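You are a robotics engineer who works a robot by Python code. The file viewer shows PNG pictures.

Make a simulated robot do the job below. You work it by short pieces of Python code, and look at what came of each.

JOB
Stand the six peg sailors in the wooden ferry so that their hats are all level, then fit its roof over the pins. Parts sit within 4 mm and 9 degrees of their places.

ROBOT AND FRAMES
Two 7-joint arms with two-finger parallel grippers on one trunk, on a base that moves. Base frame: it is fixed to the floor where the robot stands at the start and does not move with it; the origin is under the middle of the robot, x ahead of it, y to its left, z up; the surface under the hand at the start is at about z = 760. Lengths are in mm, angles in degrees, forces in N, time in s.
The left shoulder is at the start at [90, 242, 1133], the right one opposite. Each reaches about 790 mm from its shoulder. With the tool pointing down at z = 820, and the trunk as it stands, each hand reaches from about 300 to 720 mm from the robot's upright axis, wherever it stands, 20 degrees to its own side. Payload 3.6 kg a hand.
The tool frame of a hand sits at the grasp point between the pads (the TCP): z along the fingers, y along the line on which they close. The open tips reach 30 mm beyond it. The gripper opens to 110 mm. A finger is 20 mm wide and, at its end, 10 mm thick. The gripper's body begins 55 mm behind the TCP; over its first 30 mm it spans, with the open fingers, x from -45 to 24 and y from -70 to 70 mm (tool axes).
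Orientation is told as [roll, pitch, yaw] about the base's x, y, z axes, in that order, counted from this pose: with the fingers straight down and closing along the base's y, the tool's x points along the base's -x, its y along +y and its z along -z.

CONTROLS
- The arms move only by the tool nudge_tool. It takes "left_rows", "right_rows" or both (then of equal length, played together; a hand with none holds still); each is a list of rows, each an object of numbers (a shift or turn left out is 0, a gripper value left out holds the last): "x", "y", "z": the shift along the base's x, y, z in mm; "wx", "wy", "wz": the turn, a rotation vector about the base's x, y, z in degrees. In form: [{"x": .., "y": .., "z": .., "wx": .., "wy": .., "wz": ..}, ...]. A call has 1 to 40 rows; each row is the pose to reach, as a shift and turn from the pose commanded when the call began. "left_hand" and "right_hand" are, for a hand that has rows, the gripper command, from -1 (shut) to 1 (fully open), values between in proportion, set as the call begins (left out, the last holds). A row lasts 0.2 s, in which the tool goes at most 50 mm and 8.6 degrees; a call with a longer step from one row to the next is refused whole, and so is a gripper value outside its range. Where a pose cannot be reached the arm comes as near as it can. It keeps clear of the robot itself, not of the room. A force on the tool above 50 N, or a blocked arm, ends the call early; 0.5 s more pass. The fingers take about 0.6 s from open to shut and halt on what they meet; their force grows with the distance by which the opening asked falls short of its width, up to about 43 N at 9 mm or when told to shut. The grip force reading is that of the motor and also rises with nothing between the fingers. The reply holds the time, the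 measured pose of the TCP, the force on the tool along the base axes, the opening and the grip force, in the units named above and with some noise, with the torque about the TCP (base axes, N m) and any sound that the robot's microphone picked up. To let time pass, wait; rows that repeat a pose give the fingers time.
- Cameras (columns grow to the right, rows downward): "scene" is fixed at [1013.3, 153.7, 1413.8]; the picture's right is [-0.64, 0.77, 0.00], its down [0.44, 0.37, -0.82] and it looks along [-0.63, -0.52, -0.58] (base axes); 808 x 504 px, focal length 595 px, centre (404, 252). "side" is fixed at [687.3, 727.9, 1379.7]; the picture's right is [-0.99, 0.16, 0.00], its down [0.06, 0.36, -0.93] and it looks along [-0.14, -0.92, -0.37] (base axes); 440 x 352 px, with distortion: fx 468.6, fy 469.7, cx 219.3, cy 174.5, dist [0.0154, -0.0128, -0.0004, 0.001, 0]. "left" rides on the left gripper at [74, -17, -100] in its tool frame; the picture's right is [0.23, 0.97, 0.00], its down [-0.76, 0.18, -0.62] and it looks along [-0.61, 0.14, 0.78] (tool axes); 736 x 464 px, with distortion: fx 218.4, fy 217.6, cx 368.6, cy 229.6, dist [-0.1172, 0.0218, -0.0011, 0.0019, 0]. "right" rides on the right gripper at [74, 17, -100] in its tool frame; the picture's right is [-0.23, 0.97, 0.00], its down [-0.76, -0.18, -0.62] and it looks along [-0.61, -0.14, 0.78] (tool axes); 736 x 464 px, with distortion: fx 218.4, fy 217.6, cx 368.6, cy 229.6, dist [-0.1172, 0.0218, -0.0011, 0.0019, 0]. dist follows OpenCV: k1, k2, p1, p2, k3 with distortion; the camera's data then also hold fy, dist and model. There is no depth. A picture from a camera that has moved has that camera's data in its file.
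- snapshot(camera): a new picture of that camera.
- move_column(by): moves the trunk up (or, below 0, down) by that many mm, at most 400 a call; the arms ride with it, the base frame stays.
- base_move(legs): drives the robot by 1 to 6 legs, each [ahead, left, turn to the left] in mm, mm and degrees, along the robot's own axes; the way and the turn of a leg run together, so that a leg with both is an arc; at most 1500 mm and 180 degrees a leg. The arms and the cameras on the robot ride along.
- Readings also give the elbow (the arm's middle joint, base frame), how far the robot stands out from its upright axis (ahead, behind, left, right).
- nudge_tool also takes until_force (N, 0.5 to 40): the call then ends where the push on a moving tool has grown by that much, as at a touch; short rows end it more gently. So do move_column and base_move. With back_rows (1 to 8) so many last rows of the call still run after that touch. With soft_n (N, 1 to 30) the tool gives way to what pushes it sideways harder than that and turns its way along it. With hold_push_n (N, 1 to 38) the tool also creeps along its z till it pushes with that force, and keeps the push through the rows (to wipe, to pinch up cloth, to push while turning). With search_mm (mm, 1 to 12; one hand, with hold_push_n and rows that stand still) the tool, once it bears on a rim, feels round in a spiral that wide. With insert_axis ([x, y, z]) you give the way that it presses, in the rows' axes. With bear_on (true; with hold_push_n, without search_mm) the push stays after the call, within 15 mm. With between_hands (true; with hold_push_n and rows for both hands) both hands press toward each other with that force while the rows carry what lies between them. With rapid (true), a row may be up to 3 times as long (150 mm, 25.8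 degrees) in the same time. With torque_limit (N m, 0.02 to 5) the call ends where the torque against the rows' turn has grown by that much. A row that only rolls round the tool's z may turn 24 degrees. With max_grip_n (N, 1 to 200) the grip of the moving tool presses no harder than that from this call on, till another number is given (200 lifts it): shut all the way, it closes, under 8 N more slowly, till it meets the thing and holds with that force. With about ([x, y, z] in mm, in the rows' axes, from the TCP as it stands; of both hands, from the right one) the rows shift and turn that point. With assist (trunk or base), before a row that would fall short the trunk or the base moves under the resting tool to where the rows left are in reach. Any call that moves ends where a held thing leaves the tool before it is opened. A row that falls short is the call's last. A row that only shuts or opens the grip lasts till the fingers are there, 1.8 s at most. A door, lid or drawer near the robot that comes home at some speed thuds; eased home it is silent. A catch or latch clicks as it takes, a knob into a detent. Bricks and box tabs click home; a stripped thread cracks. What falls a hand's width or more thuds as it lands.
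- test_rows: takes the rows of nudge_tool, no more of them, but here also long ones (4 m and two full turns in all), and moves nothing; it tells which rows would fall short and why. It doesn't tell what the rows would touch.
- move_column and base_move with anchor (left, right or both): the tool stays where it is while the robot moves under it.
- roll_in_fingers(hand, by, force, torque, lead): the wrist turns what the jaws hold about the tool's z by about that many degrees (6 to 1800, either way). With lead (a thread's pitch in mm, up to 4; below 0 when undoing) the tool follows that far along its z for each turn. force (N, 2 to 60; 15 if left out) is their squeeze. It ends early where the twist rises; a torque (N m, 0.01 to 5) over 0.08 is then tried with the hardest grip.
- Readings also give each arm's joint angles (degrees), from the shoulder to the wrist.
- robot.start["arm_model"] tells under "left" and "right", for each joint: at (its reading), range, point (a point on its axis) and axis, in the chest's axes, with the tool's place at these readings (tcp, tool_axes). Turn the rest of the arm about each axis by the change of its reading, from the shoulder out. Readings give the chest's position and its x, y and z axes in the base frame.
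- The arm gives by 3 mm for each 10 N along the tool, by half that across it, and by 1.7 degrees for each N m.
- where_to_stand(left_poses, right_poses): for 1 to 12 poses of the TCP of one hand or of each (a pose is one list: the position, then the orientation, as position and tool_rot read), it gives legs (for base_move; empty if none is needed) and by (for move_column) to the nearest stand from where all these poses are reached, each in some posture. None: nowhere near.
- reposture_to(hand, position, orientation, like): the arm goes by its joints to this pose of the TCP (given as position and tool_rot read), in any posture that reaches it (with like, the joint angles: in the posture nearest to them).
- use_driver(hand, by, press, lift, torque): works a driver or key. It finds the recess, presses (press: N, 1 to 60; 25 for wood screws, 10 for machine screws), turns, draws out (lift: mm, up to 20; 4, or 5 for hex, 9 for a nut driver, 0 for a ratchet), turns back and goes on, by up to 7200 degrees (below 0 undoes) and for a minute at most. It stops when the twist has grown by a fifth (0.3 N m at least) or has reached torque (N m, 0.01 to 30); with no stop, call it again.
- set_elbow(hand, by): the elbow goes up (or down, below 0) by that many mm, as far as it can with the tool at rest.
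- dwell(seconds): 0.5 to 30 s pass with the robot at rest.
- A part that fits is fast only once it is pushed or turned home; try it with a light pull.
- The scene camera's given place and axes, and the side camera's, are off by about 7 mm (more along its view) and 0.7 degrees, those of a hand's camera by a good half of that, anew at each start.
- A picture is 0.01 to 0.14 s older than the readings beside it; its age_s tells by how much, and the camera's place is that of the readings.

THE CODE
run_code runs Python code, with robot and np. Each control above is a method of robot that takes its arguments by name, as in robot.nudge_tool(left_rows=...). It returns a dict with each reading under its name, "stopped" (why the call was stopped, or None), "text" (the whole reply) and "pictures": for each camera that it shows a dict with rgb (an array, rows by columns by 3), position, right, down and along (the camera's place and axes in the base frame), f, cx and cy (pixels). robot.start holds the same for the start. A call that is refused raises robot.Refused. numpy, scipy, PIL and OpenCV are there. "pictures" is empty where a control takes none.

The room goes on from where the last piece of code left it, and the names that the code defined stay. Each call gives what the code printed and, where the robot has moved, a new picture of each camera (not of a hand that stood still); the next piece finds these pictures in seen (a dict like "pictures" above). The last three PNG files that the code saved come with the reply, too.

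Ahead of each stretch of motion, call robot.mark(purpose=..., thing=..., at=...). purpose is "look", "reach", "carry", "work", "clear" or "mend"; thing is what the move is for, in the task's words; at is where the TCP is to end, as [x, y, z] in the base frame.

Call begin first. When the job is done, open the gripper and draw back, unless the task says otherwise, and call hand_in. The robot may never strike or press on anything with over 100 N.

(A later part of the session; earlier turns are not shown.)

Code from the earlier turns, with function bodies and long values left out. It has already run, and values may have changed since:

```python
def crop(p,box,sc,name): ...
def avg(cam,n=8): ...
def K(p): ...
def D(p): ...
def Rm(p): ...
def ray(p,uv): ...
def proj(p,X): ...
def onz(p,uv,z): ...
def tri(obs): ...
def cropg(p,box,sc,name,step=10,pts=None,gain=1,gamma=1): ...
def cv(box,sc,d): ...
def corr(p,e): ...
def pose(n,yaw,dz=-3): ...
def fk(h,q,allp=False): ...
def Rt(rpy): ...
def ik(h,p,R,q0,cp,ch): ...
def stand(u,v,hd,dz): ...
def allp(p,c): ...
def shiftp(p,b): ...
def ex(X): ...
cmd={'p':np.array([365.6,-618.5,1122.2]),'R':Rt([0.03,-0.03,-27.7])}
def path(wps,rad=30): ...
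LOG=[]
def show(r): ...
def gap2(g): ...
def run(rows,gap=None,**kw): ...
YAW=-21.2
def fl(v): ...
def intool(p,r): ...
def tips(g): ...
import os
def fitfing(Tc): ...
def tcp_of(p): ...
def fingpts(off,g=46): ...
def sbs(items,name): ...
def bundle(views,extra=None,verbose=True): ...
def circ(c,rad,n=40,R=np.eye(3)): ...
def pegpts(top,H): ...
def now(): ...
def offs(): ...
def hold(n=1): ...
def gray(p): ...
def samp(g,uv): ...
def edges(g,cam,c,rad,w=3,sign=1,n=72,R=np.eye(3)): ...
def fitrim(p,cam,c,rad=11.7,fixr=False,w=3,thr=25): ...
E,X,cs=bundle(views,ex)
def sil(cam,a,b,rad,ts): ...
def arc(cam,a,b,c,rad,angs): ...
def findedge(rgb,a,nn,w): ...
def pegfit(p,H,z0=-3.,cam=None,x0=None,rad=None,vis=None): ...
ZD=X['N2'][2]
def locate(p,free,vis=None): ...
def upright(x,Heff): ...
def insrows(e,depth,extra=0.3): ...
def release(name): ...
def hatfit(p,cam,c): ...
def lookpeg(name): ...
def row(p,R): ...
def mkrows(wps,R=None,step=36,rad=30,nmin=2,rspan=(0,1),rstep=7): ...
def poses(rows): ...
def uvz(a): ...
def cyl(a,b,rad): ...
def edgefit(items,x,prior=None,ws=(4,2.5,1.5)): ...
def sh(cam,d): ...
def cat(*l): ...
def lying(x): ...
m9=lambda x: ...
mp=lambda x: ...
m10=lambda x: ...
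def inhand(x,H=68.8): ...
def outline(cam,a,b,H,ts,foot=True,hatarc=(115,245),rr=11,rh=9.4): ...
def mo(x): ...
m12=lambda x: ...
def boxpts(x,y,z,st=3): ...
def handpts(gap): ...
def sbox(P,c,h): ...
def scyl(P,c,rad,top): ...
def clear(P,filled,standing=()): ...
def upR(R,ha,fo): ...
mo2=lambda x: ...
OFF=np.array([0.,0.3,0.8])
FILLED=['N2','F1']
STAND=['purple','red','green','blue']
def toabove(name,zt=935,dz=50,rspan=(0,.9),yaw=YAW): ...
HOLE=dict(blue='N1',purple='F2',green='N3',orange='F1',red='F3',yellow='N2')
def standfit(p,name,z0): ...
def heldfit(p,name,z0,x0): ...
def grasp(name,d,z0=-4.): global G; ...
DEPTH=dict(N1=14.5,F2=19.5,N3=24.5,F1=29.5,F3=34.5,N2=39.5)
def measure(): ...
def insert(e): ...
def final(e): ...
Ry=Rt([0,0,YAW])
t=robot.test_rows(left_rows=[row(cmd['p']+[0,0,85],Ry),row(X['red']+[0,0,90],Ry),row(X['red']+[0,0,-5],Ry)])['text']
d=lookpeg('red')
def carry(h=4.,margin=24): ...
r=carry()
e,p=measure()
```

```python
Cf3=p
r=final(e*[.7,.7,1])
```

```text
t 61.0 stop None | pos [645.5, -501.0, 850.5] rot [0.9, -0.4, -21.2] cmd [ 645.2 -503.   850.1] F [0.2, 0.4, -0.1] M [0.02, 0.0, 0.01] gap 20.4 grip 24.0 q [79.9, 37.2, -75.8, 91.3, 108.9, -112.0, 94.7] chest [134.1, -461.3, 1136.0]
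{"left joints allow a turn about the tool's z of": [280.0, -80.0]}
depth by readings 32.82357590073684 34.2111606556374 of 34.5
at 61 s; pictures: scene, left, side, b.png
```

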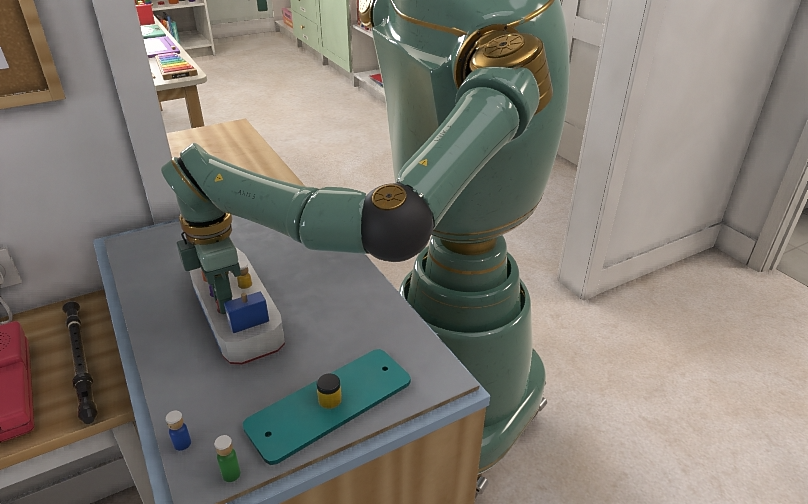

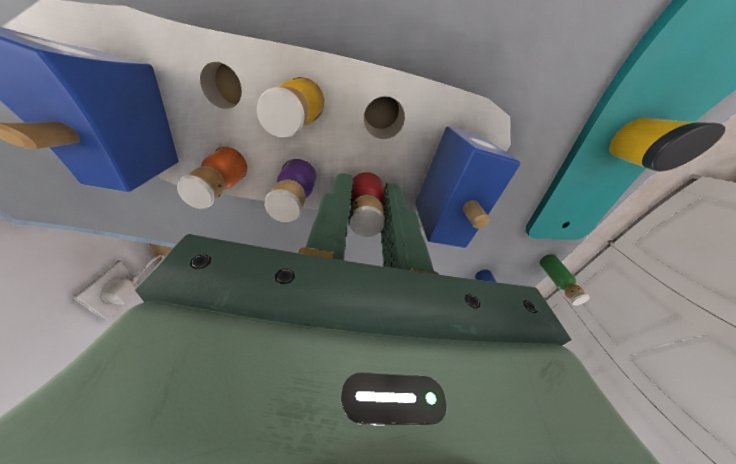

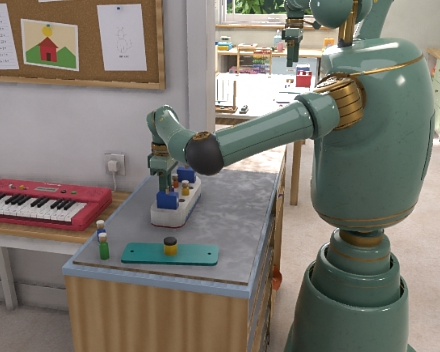

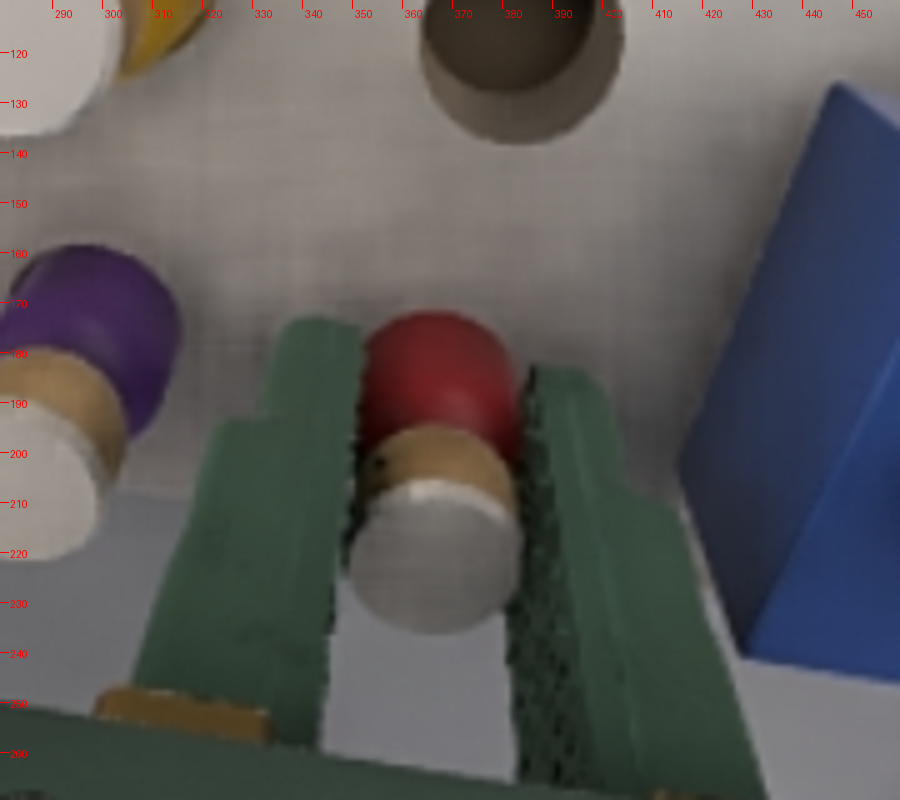

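```python
t=robot.test_rows(left_rows=[row(cmd['p']+[0,0,85],Ry),row(X['blue']+[0,0,110],Ry),row(X['blue']+[0,0,-5],Ry),row(X['blue']+[0,0,120],Ry)])['text']; print(t); assert 'every row' in t
r=release('red'); FILLED.append('F3')
OFF=np.array([0.4,0.6,0.6])
r=toabove('blue',zt=938); d=lookpeg('blue'); print(r['left_elbow']); Cblue=avg('left')
```

```text
every row is in reach
t 61.5 stop None | pos [645.8, -501.3, 850.8] rot [0.7, -0.3, -21.2] cmd [ 645.2 -503.   850.1] F [-0.9, 0.6, 0.1] M [-0.01, -0.01, 0.0] gap 30.3 grip 0.1 q [80.0, 37.1, -75.8, 91.2, 109.1, -112.0, 94.7] chest [134.1, -461.3, 1136.0]
{'left_mean force': [0.09, -0.15, -0.04], 'right_mean force': [-0.22, -0.01, -0.25], "left joints allow a turn about the tool's z of": [280.0, -80.0]}
[('F2', 2.4), ('F3', 4.4), ('F3', 17.4), ('pinS', 36.9), ('pinS', 49.0), ('pinS', 56.6), ('pinS', 66.0), ('pinS', 84.0), ('blue', 85.2), ('blue', 78.0), ('blue', 54.8), ('blue', 35.8), ('blue', 24.2), ('blue', 19.9)]
14 every row is in reach
t 64.6 stop None | pos [816.6, -370.7, 872.4] rot [0.3, 0.0, -21.2] cmd [ 817.9 -371.9  872.5] F [0.2, -0.4, -0.1] M [0.02, 0.02, 0.0] gap 30.3 grip 0.0 q [83.5, 38.2, -65.1, 50.7, 106.7, -111.6, 51.9] chest [133.6, -462.1, 1136.1]
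{"left joints allow a turn about the tool's z of": [220.0, -120.0]}
hat [ 819.14 -369.57  823.08] vs map [0.81 1.69 0.  ] sd 0.22 hat-tcp [  2.58  -0.14 -49.46]
[567.7, -220.8, 1065.4]
at 65 s; pictures: scene, left, side, a.png
```

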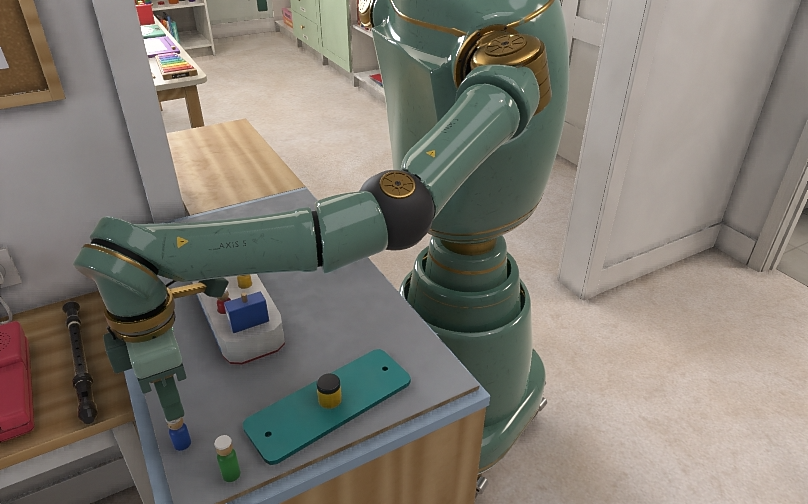

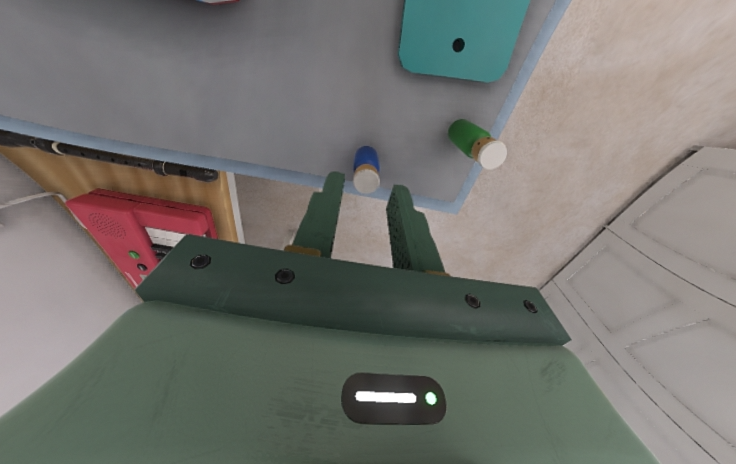

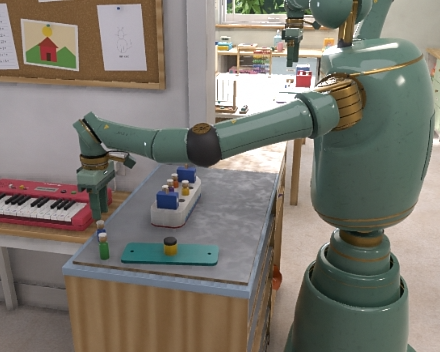

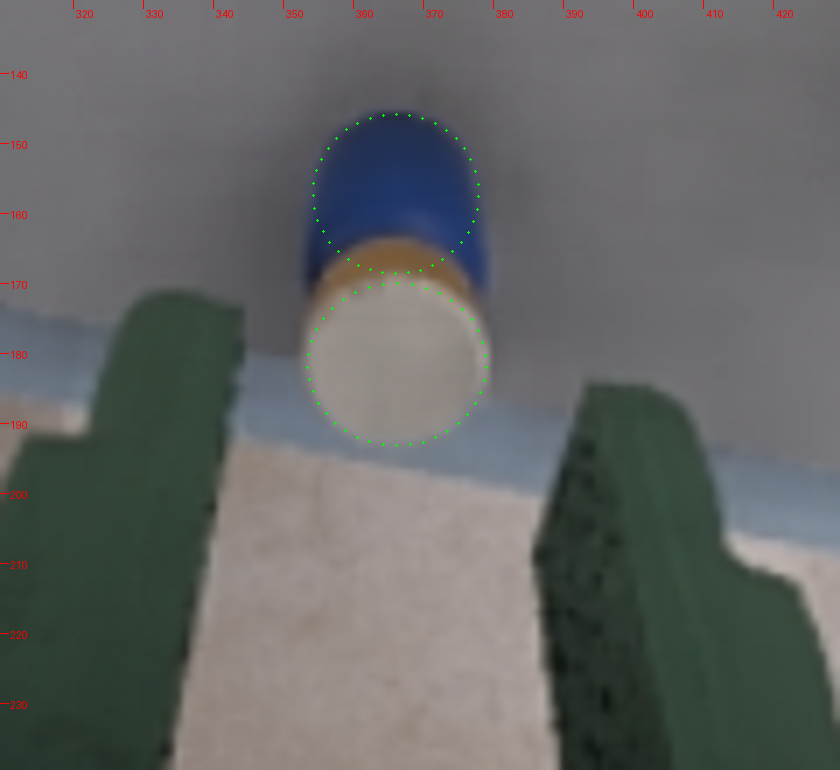

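```python
r=grasp('blue',np.array([d[0]*.6,d[1]*.6,-49.5]))
assert 19.5<r['left_finger_gap']<21.5
os.rename('a.png','c.png')
r=carry(); e,p=measure()
```

```text
t 65.9 stop None | pos [817.4, -369.9, 819.4] rot [-0.1, 0.2, -21.2] cmd [ 819.5 -371.9  819. ] F [-0.5, -0.1, 0.7] M [-0.01, 0.01, 0.02] gap 38.2 grip 0.0 q [79.5, 34.6, -64.4, 42.7, 101.1, -103.2, 43.6] chest [133.6, -462.1, 1136.1]
{"left joints allow a turn about the tool's z of": [210.0, -130.0]}
standing [-0.66 -1.27 -3.86] 0.36 [0.16 0.07 0.24]
t 67.0 stop None | pos [816.9, -370.9, 818.7] rot [-0.1, 0.3, -21.2] cmd [ 819.  -373.1  819. ] F [1.2, -0.3, -0.5] M [-0.05, -0.01, -0.03] gap 20.5 grip 23.5 q [79.4, 34.6, -64.5, 43.2, 101.2, -103.4, 44.1] chest [133.6, -462.0, 1136.1]
{'left_mean force': [0.19, -0.26, 0.29], 'right_mean force': [-0.03, 0.12, -0.07], "left joints allow a turn about the tool's z of": [210.0, -130.0]}
held [-1.93  0.39 -1.31 -0.14] 0.17
20 every row is in reach 8.2 34.7
t 71.3 stop None | pos [566.1, -572.0, 868.8] rot [0.5, -0.6, -21.1] cmd [ 568.3 -571.8  868.1] F [0.3, 0.4, -0.1] M [-0.01, -0.02, 0.01] gap 20.2 grip 23.7 q [84.3, 27.2, -80.9, 97.0, 112.0, -114.0, 112.3] chest [133.6, -462.1, 1136.0]
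{"left joints allow a turn about the tool's z of": [300.0, -90.0]}
holes used {'N3': (72, 0.13)} shift [ 0.87 -0.29  0.01] res 0.2
held [-2.63  0.41  1.41  0.5 ] 0.34
foot-hole [-0.5  -1.    3.56] [-2.81  0.58  3.53] off [ 0.04 -0.22  0.16]
at 71 s; pictures: scene, left, side, c.png, a.png
```

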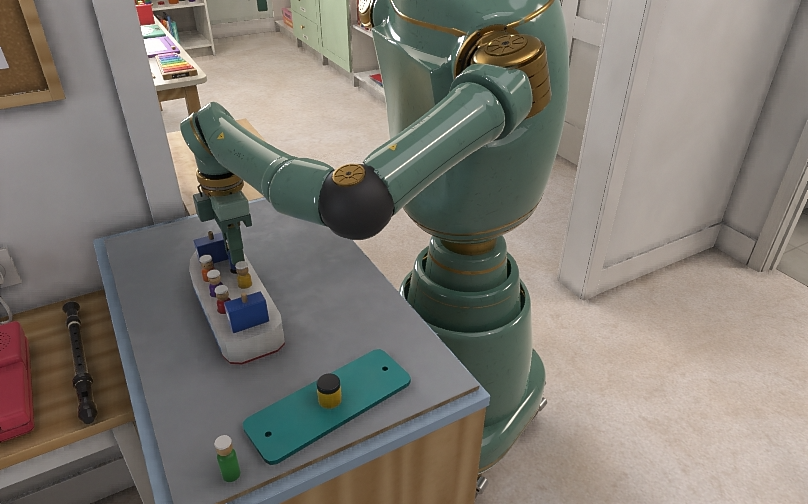

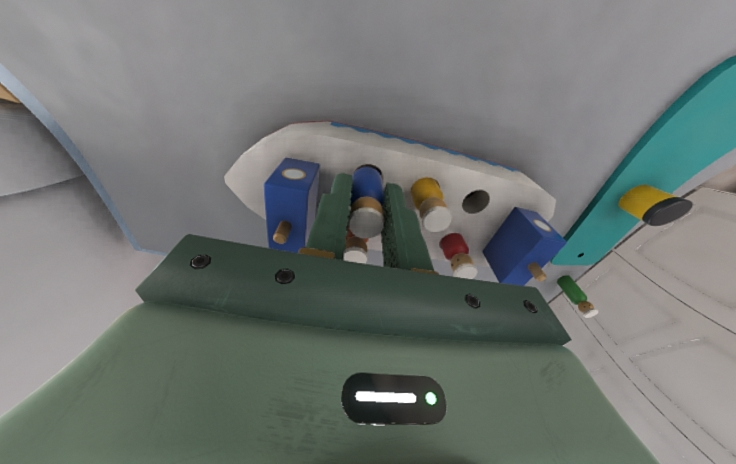

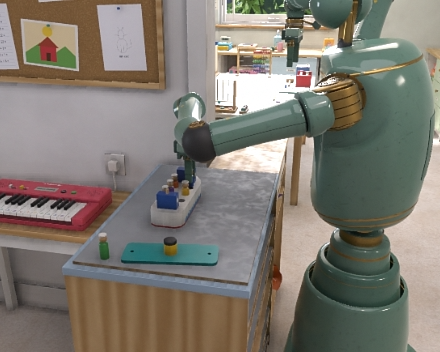

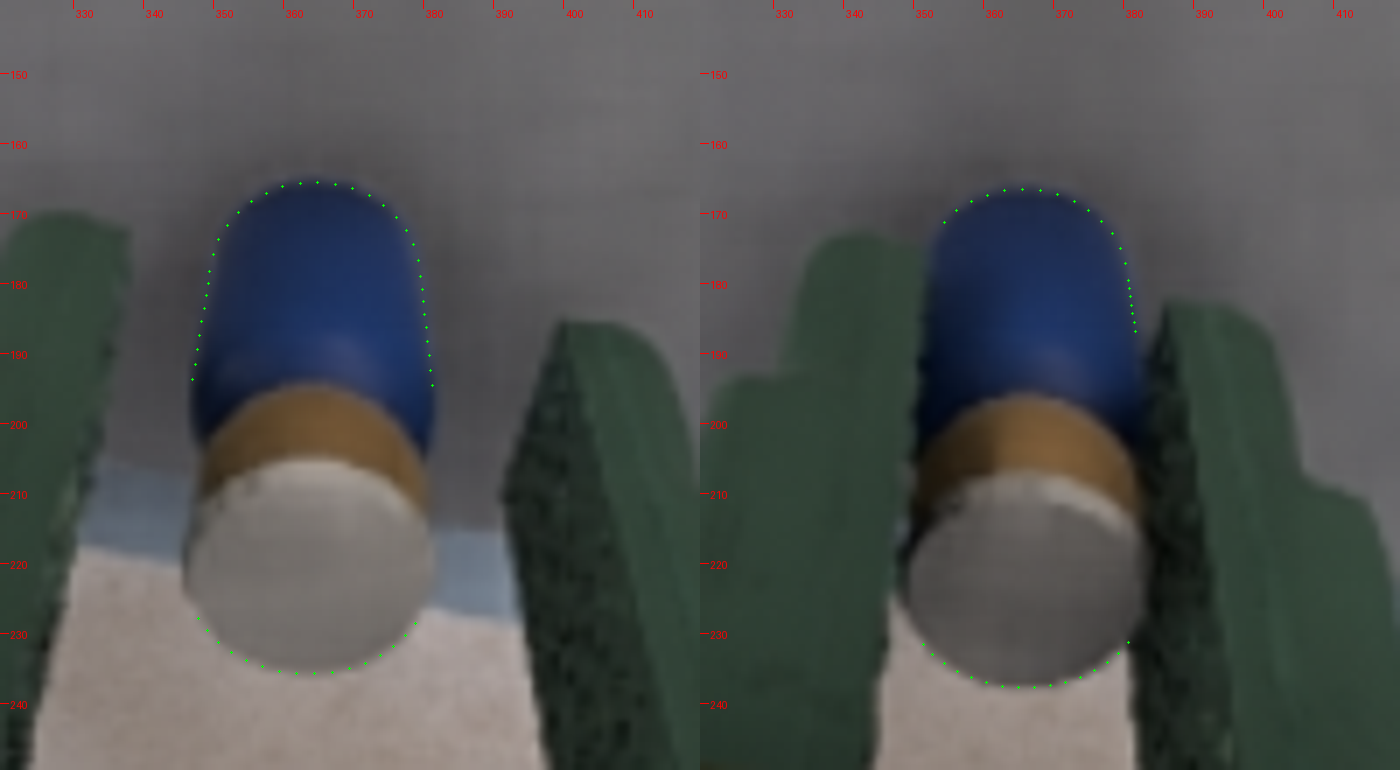

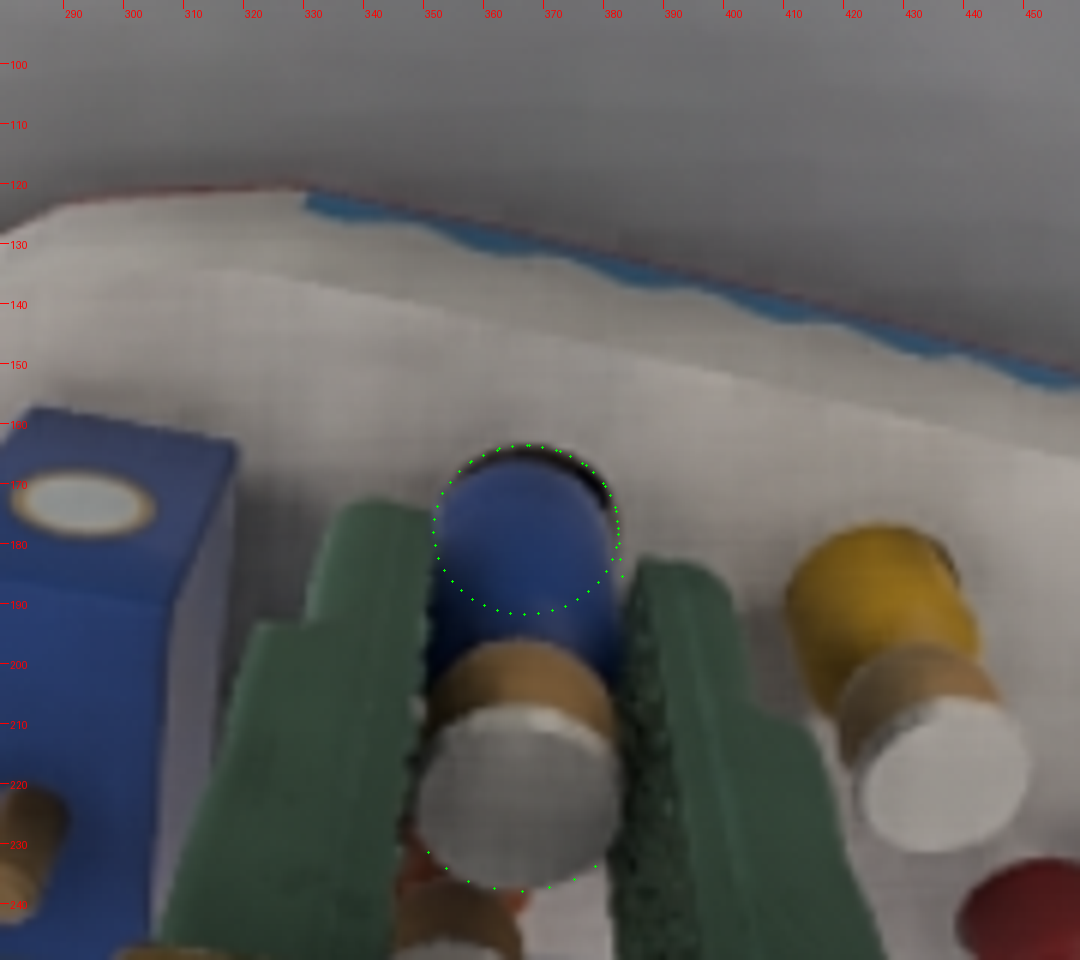

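```python
Cn1=p
r=final(e*[.75,.75,1])
```

```text
t 73.1 stop stopped in row 6 (left hand): the force on the tool changed by as much as was asked; the commanded pose now lies on the row's line, as far along as the tool got | pos [566.9, -571.3, 862.7] rot [0.6, -0.7, -21.1] cmd [ 566.9 -571.3  862.7] F [1.4, -0.4, -0.2] M [0.01, -0.06, 0.04] gap 20.2 grip 23.3 q [83.7, 27.2, -81.1, 96.9, 110.9, -113.4, 112.0] chest [133.7, -462.1, 1136.0]
{"left joints allow a turn about the tool's z of": [300.0, -70.0], 'stopped in row 6 (left hand)': "the force on the tool changed by as much as was asked; the commanded pose now lies on the row's line, as far along as the tool got"}
depth by readings 1.3835607327268917 2.000373553255713 of 14.5
at 73 s; pictures: scene, left, side, b.png
```

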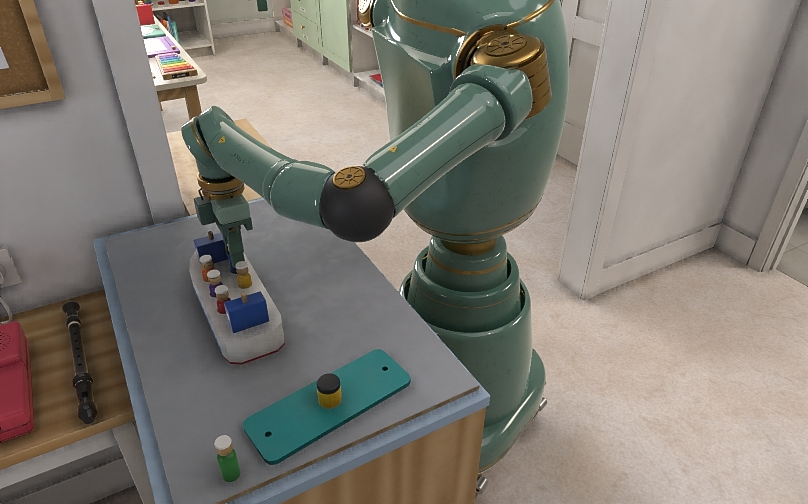

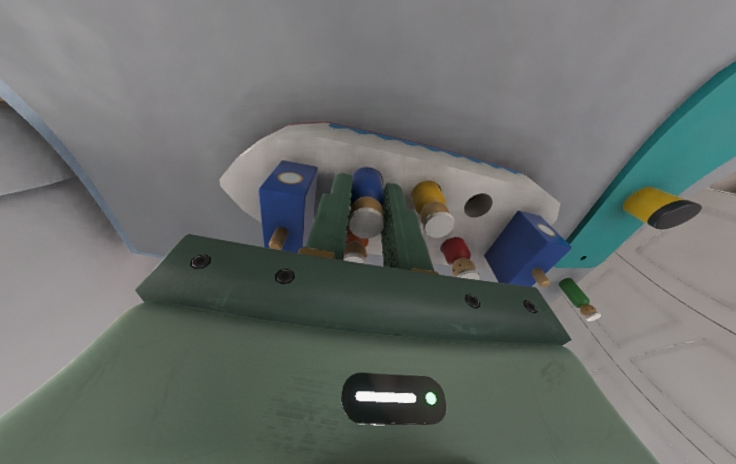

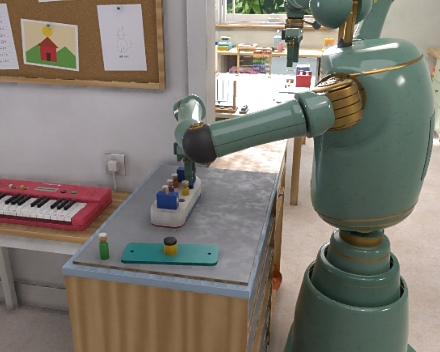

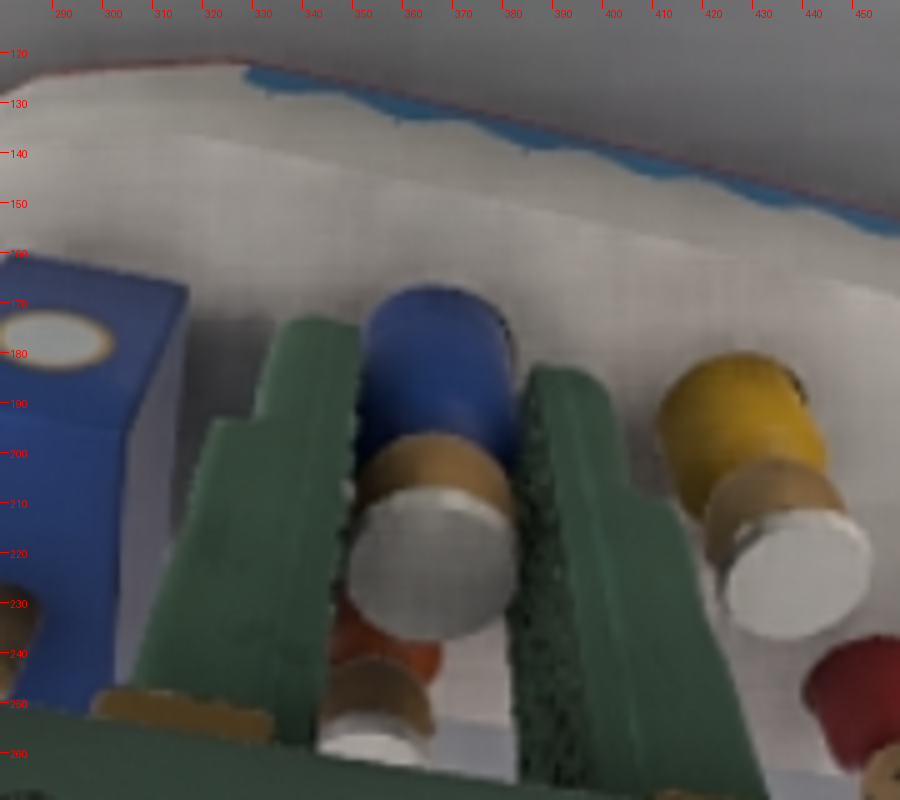

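```python
pc,Rc,_=LOG[-2]; cmd['p']=np.r_[pc[:2]-.75*e[:2],862.6]; cmd['R']=Rc
e,p=measure()
sbs([(Cn1,(340,155,395,245),10),(p,(340,155,395,245),10)],'b.png')
```

```text
holes used {'N3': (72, 0.15)} shift [ 0.01 -1.67 -0.02] res 0.3
held [-2.24  0.26 -0.96  1.37] 0.43
foot-hole [-1.06 -1.25 -1.41] [-0.84  0.28 -1.4 ] off [-1.14 -1.24  0.69]
at 73 s; pictures: a.png, b.png
```

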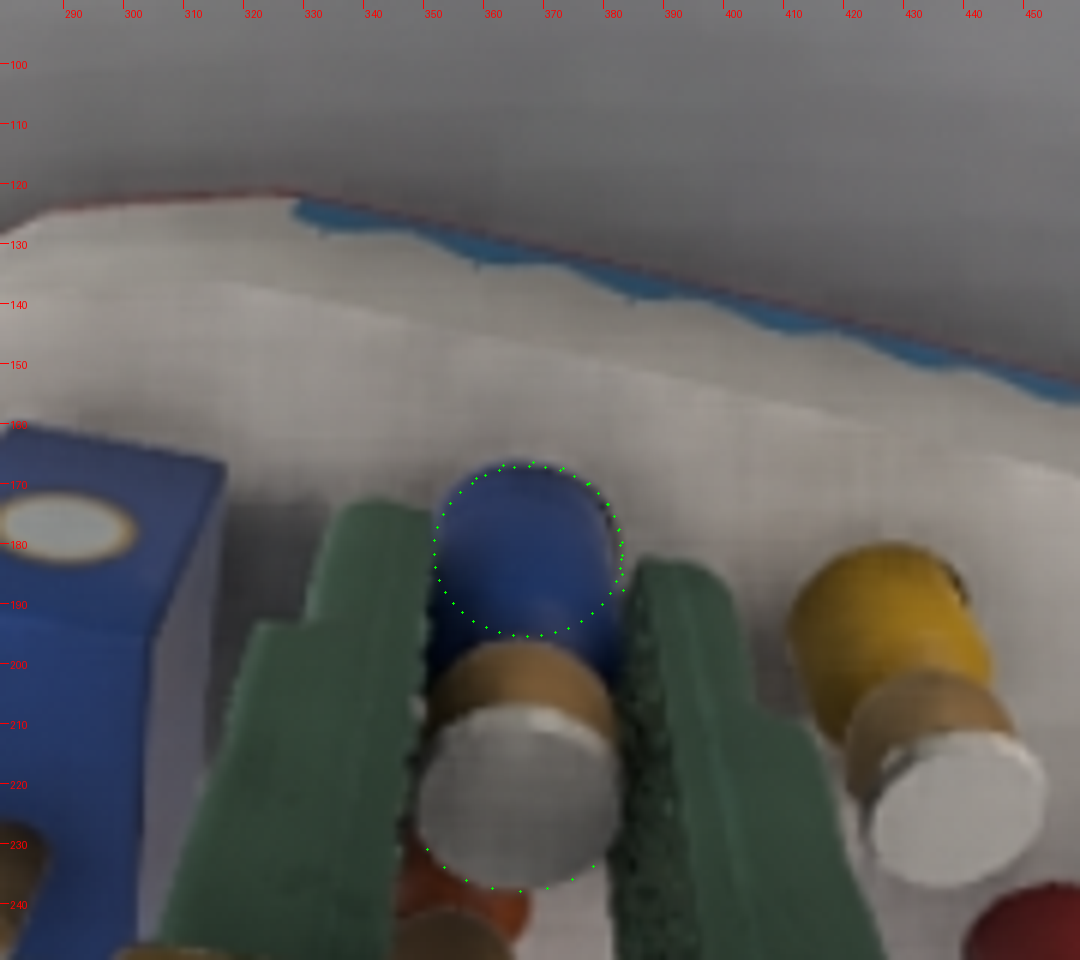

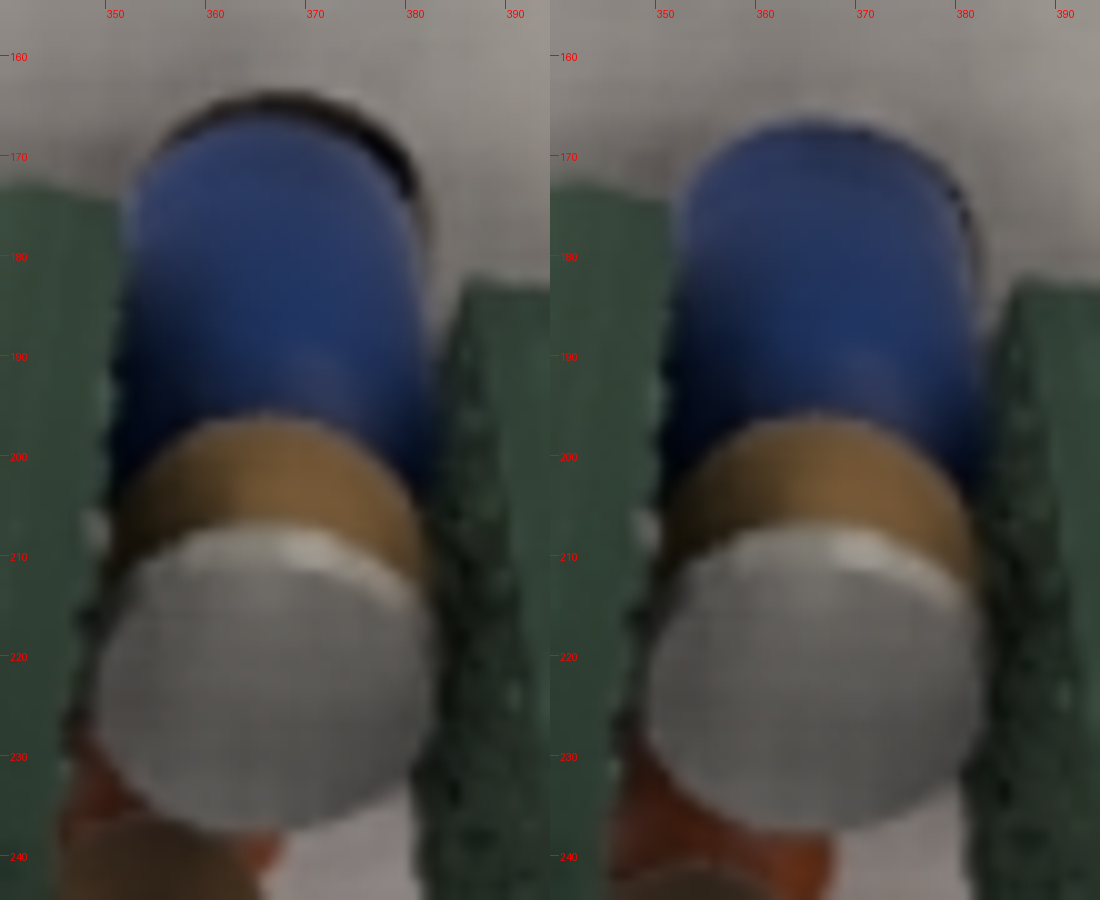

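```python
r=run([dict(x=1.0,y=1.4,z=0.3)])
e,p2=measure()
sbs([(p,(340,155,395,245),10),(p2,(340,155,395,245),10)],'c.png')
if np.linalg.norm(e[:2])<.9:
    r=run([dict(x=float(-.6*e[0]),y=float(-.6*e[1]),z=z) for z in(-1.5,-3.5,-6.5,-10,-12.5,-13.8)],until_force=6)
    p=avg('left'); t,R=tcp_of(p); print('depth',ZD-(t+R@G['fo'])[2],ZD-(r['left_position']+R@G['fo'])[2]); cropg(p,(280,110,460,270),5,'b.png')
```

```text
t 73.8 stop None | pos [568.1, -569.1, 863.4] rot [0.5, -0.6, -21.1] cmd [ 569.7 -569.6  862.9] F [0.0, 0.3, -0.1] M [0.02, 0.01, 0.0] gap 20.2 grip 23.0 q [83.7, 27.4, -81.0, 96.8, 111.2, -113.4, 111.6] chest [133.5, -462.2, 1136.0]
{"left joints allow a turn about the tool's z of": [300.0, -70.0]}
holes used {'N3': (72, 0.14)} shift [-0.86 -1.05 -0.03] res 0.2
held [-2.14  0.35 -1.26 -0.29] 0.2
foot-hole [-0.63  0.14 -1.42] [-0.73  0.03 -1.42] off [-1.51 -1.22  0.38]
t 75.3 stop None | pos [569.4, -569.2, 849.1] rot [0.2, -0.7, -21.1] cmd [ 570.1 -569.7  849.1] F [-0.3, -3.0, 1.5] M [-0.11, 0.03, 0.0] gap 20.2 grip 23.0 q [81.8, 27.5, -80.9, 96.2, 108.6, -111.8, 110.0] chest [133.3, -462.5, 1136.1]
{"left joints allow a turn about the tool's z of": [300.0, -70.0]}
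depth 15.382541710248688 15.606295662691082
at 75 s; pictures: scene, left, side, a.png, c.png, b.png
```

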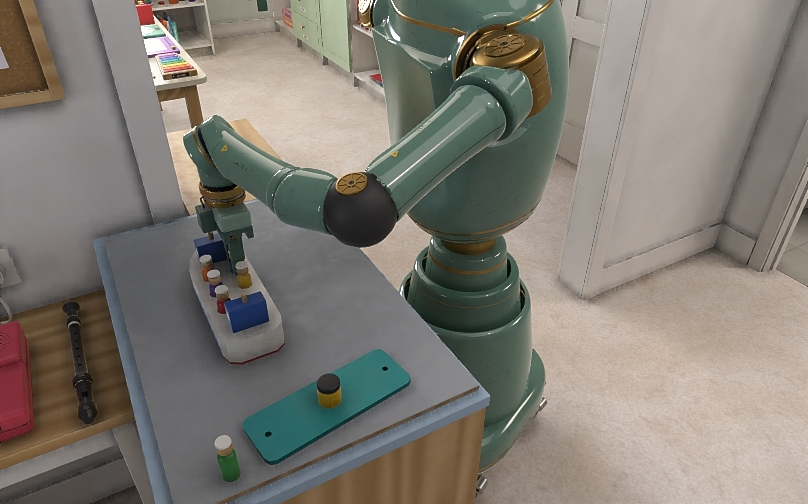

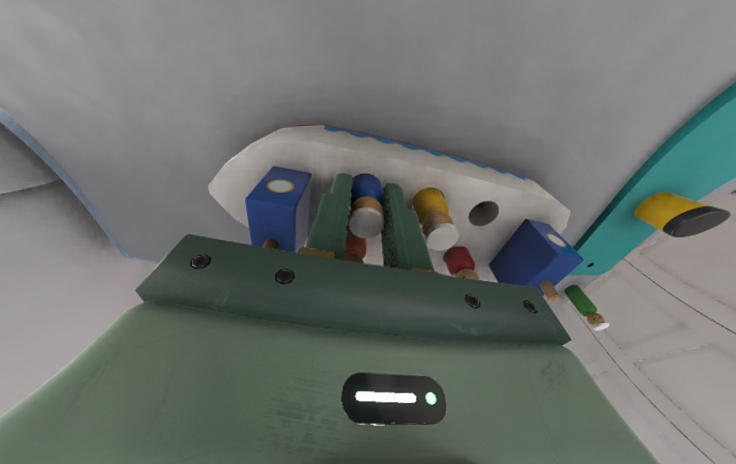

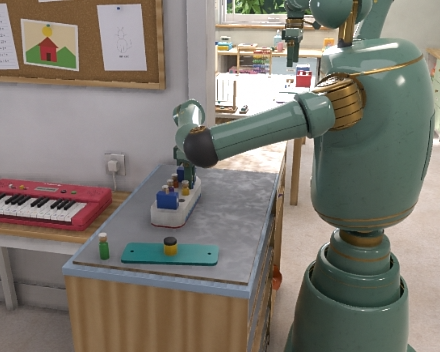

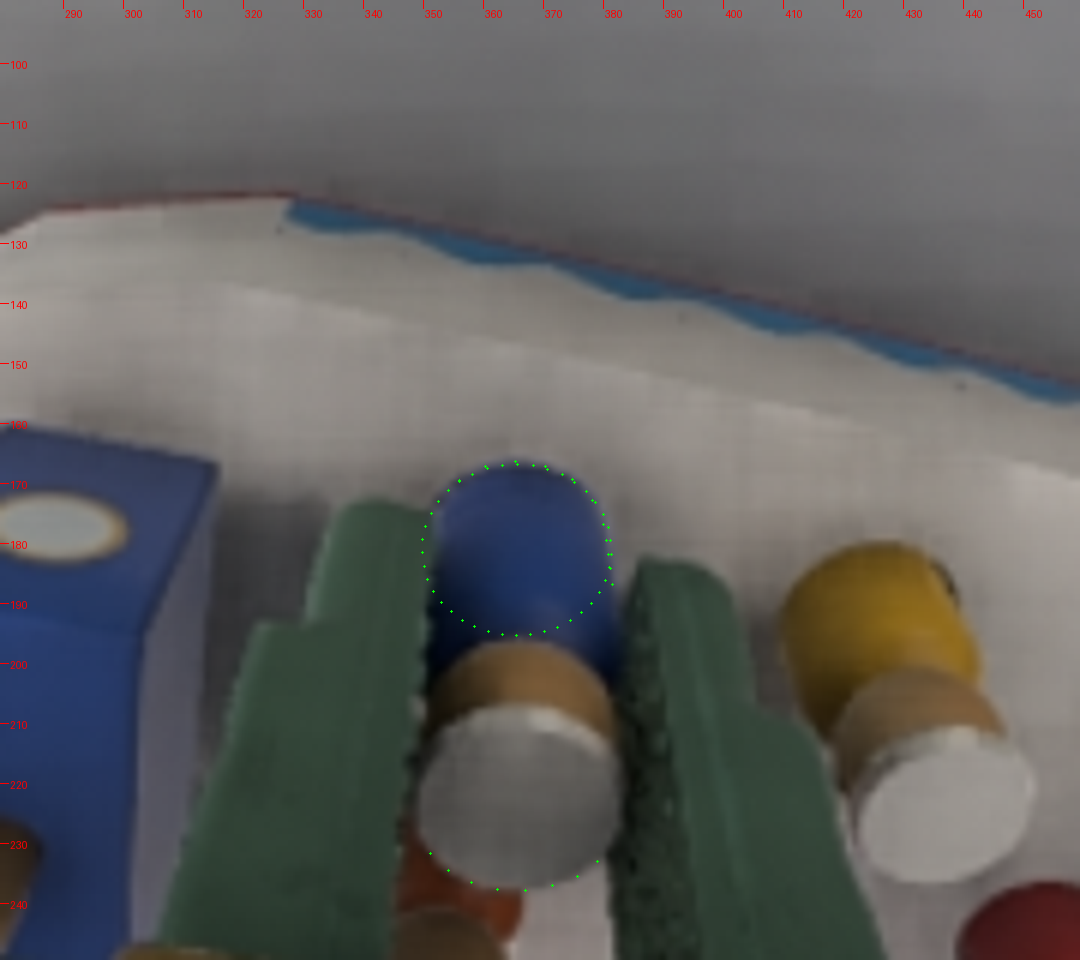

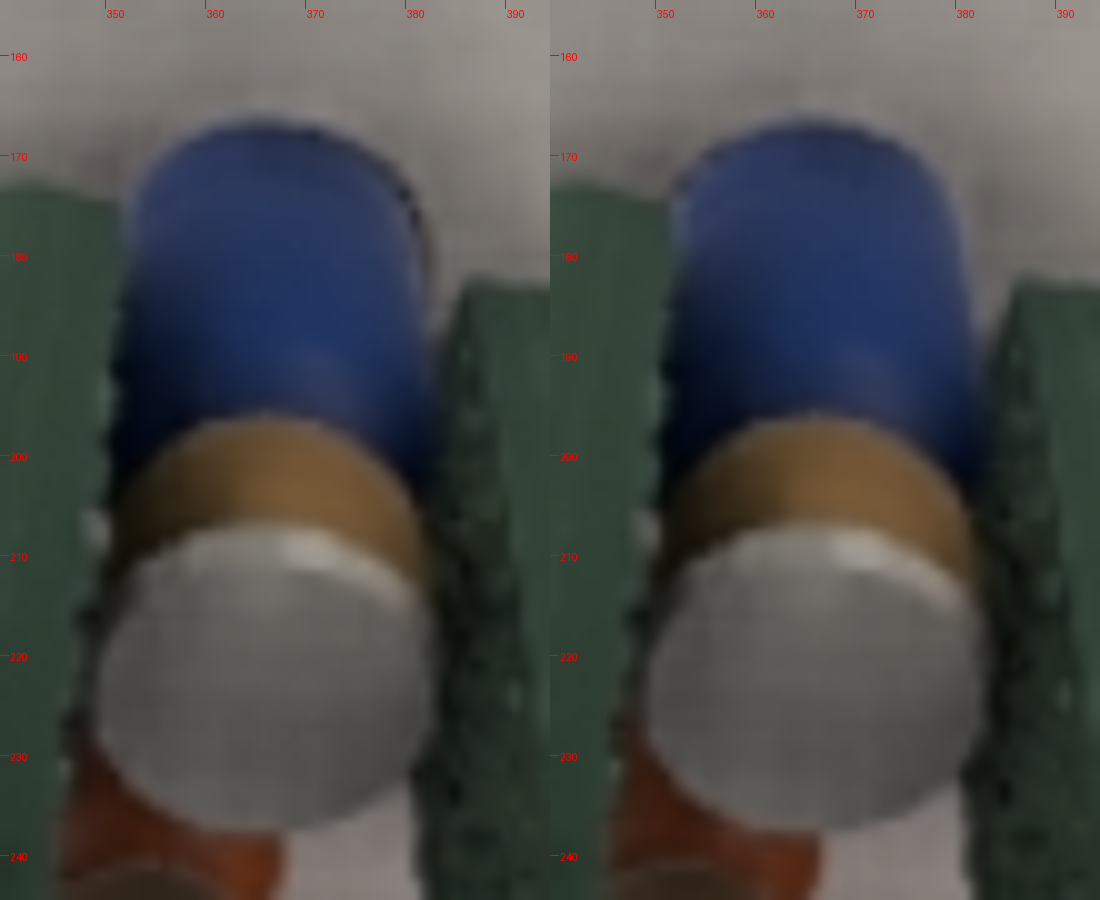

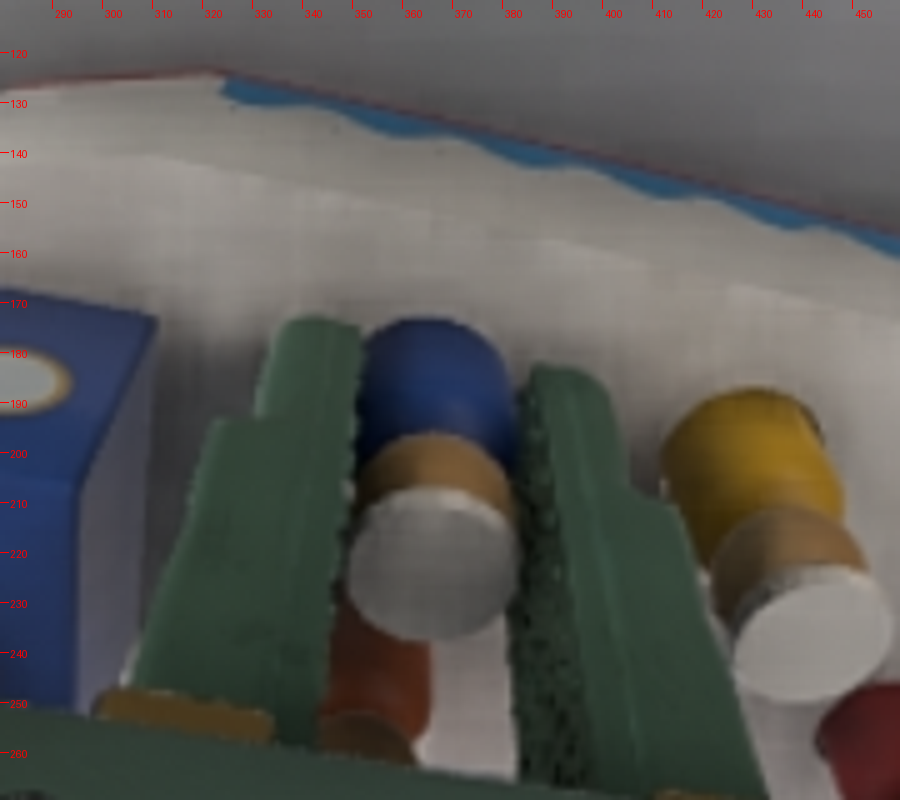

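```python
robot.mark(purpose='clear',thing='blue peg sailor',at=fl(cmd['p']))
r=run([dict(x=-.3,y=-1.2)]*2,gap=29); FILLED.append('N1')
r=toabove('green',zt=938); d=lookpeg('green'); print(r['left_elbow']); Cgreen=avg('left')
```

```text
t 75.8 stop None | pos [569.0, -569.3, 846.9] rot [0.6, -0.9, -21.0] cmd [ 569.8 -570.9  849.1] F [0.0, 0.0, 0.0] M [0.01, 0.01, 0.01] gap 29.3 grip 0.0 q [81.9, 27.2, -81.2, 96.0, 108.4, -112.0, 110.4] chest [133.7, -462.0, 1136.0]
{"left joints allow a turn about the tool's z of": [300.0, -70.0]}
[('N2', 3.3), ('N1', 5.0), ('N1', 17.4), ('pinB', 44.8), ('N2', 53.6), ('pinS', 52.9), ('pinS', 38.2), ('pinS', 40.6), ('pinS', 42.6), ('pinS', 56.3), ('pinS', 76.8), ('green', 90.3), ('green', 76.6), ('green', 72.9), ('green', 55.3), ('green', 36.2), ('green', 24.3), ('green', 19.9)]
18 every row is in reach
t 79.8 stop None | pos [806.9, -284.4, 882.0] rot [-0.1, 0.1, -21.1] cmd [ 805.3 -285.9  882.7] F [0.4, 0.2, -0.2] M [-0.01, 0.01, 0.01] gap 29.3 grip 0.1 q [80.6, 51.9, -63.5, 61.1, 111.3, -112.9, 49.4] chest [134.9, -462.3, 1135.2]
{"left joints allow a turn about the tool's z of": [220.0, -120.0]}
hat [ 806.55 -284.01  833.33] vs map [0.81 1.25 0.  ] sd 0.3 hat-tcp [ -0.85  -0.48 -49.05]
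[551.0, -149.6, 1066.9]
at 80 s; pictures: scene, left, side, a.png
```

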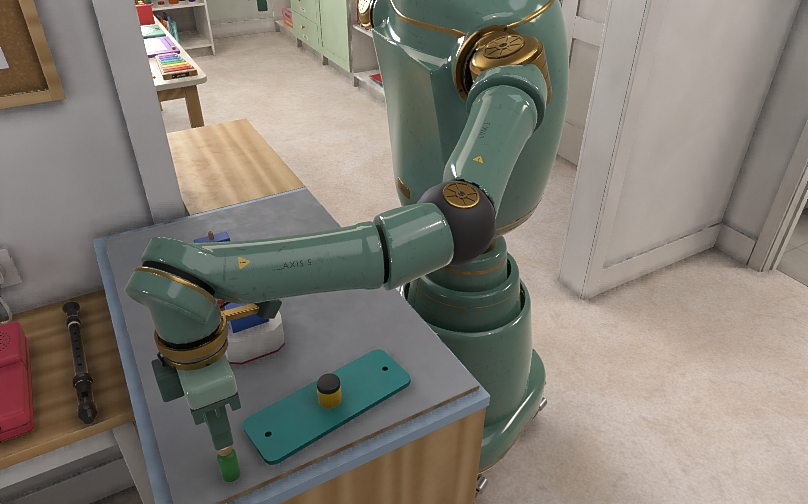

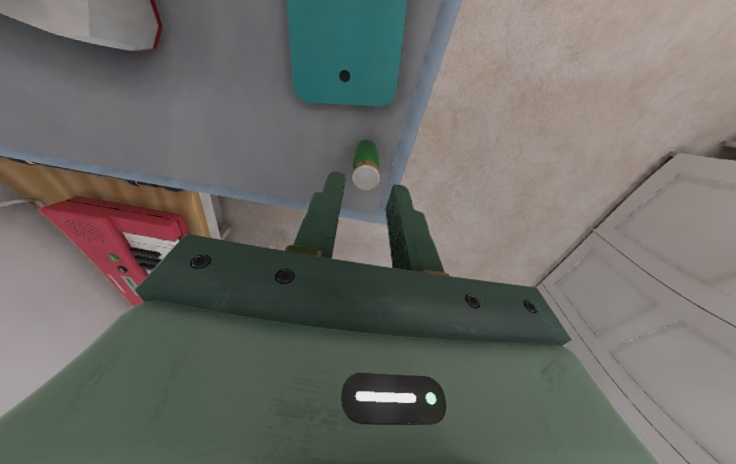

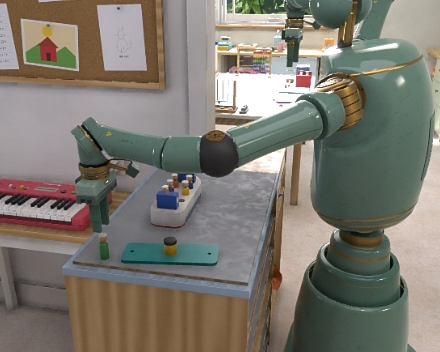

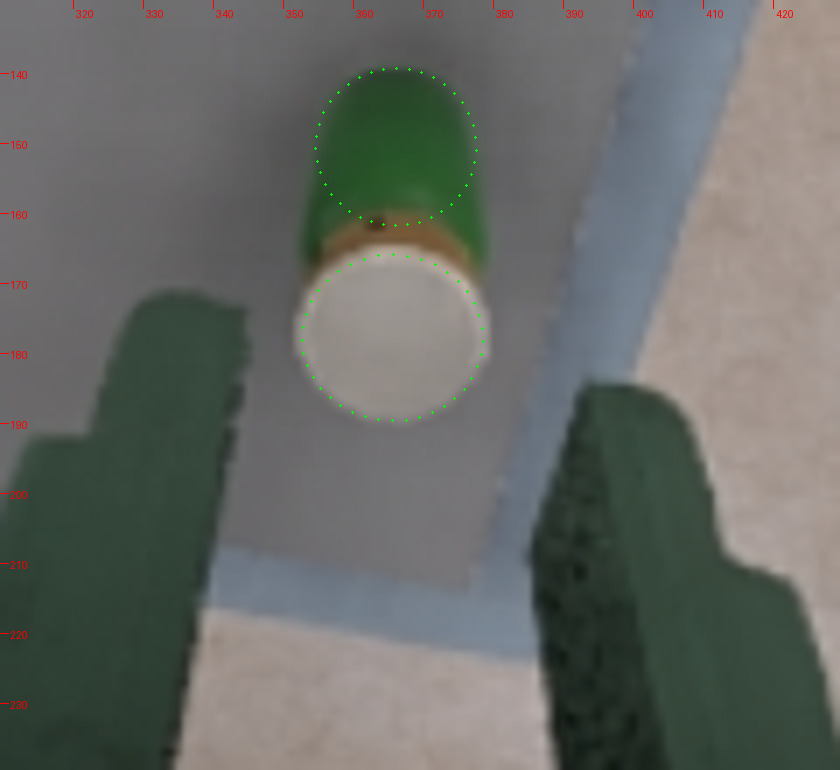

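```python
r=grasp('green',np.array([d[0]*.5,d[1]*.6,-49.]))
assert 19.5<r['left_finger_gap']<21.5
os.rename('a.png','c.png')
OFF=np.array([0.,0.1,-0.2])
r=carry(h=4.5); Cn3=avg('left')
cropg(Cn3,(180,100,480,260),5,'a.png',pts=np.r_[allp(Cn3,'left'),proj(corr(Cn3,E['left']),circ(X['N3'],11.55))])
```

```text
t 81.2 stop None | pos [804.2, -283.6, 828.6] rot [0.0, 0.3, -21.3] cmd [ 804.9 -286.1  829.7] F [-0.5, 0.5, 0.5] M [-0.03, -0.02, -0.01] gap 38.5 grip 0.1 q [75.0, 50.3, -63.1, 58.8, 105.9, -104.8, 44.4] chest [134.9, -462.3, 1135.2]
{"left joints allow a turn about the tool's z of": [210.0, -130.0]}
standing [-3.03  0.51 -3.19] 0.35 [0.19 0.07 0.33]
t 82.4 stop None | pos [804.2, -283.7, 828.7] rot [0.0, 0.4, -21.3] cmd [ 804.9 -286.1  829.7] F [0.5, 0.1, -0.2] M [-0.01, -0.01, 0.0] gap 20.2 grip 22.8 q [75.0, 50.3, -63.1, 58.7, 105.9, -104.9, 44.4] chest [134.9, -462.3, 1135.2]
{'left_mean force': [-0.25, 0.12, 0.02], 'right_mean force': [-0.07, 0.01, -0.37], "left joints allow a turn about the tool's z of": [210.0, -130.0]}
held [-3.69 -0.23 -3.38  0.24] 0.27
19 every row is in reach 13.9 26.9
t 86.5 stop None | pos [598.3, -481.1, 878.8] rot [-0.4, -0.2, -21.1] cmd [ 600.3 -484.1  880.1] F [0.0, -0.5, -0.4] M [-0.01, 0.01, -0.02] gap 20.2 grip 23.0 q [82.1, 43.6, -76.6, 106.5, 114.3, -114.0, 104.9] chest [134.7, -462.3, 1135.6]
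{"left joints allow a turn about the tool's z of": [300.0, -70.0]}
at 86 s; pictures: scene, left, side, c.png, a.png
```

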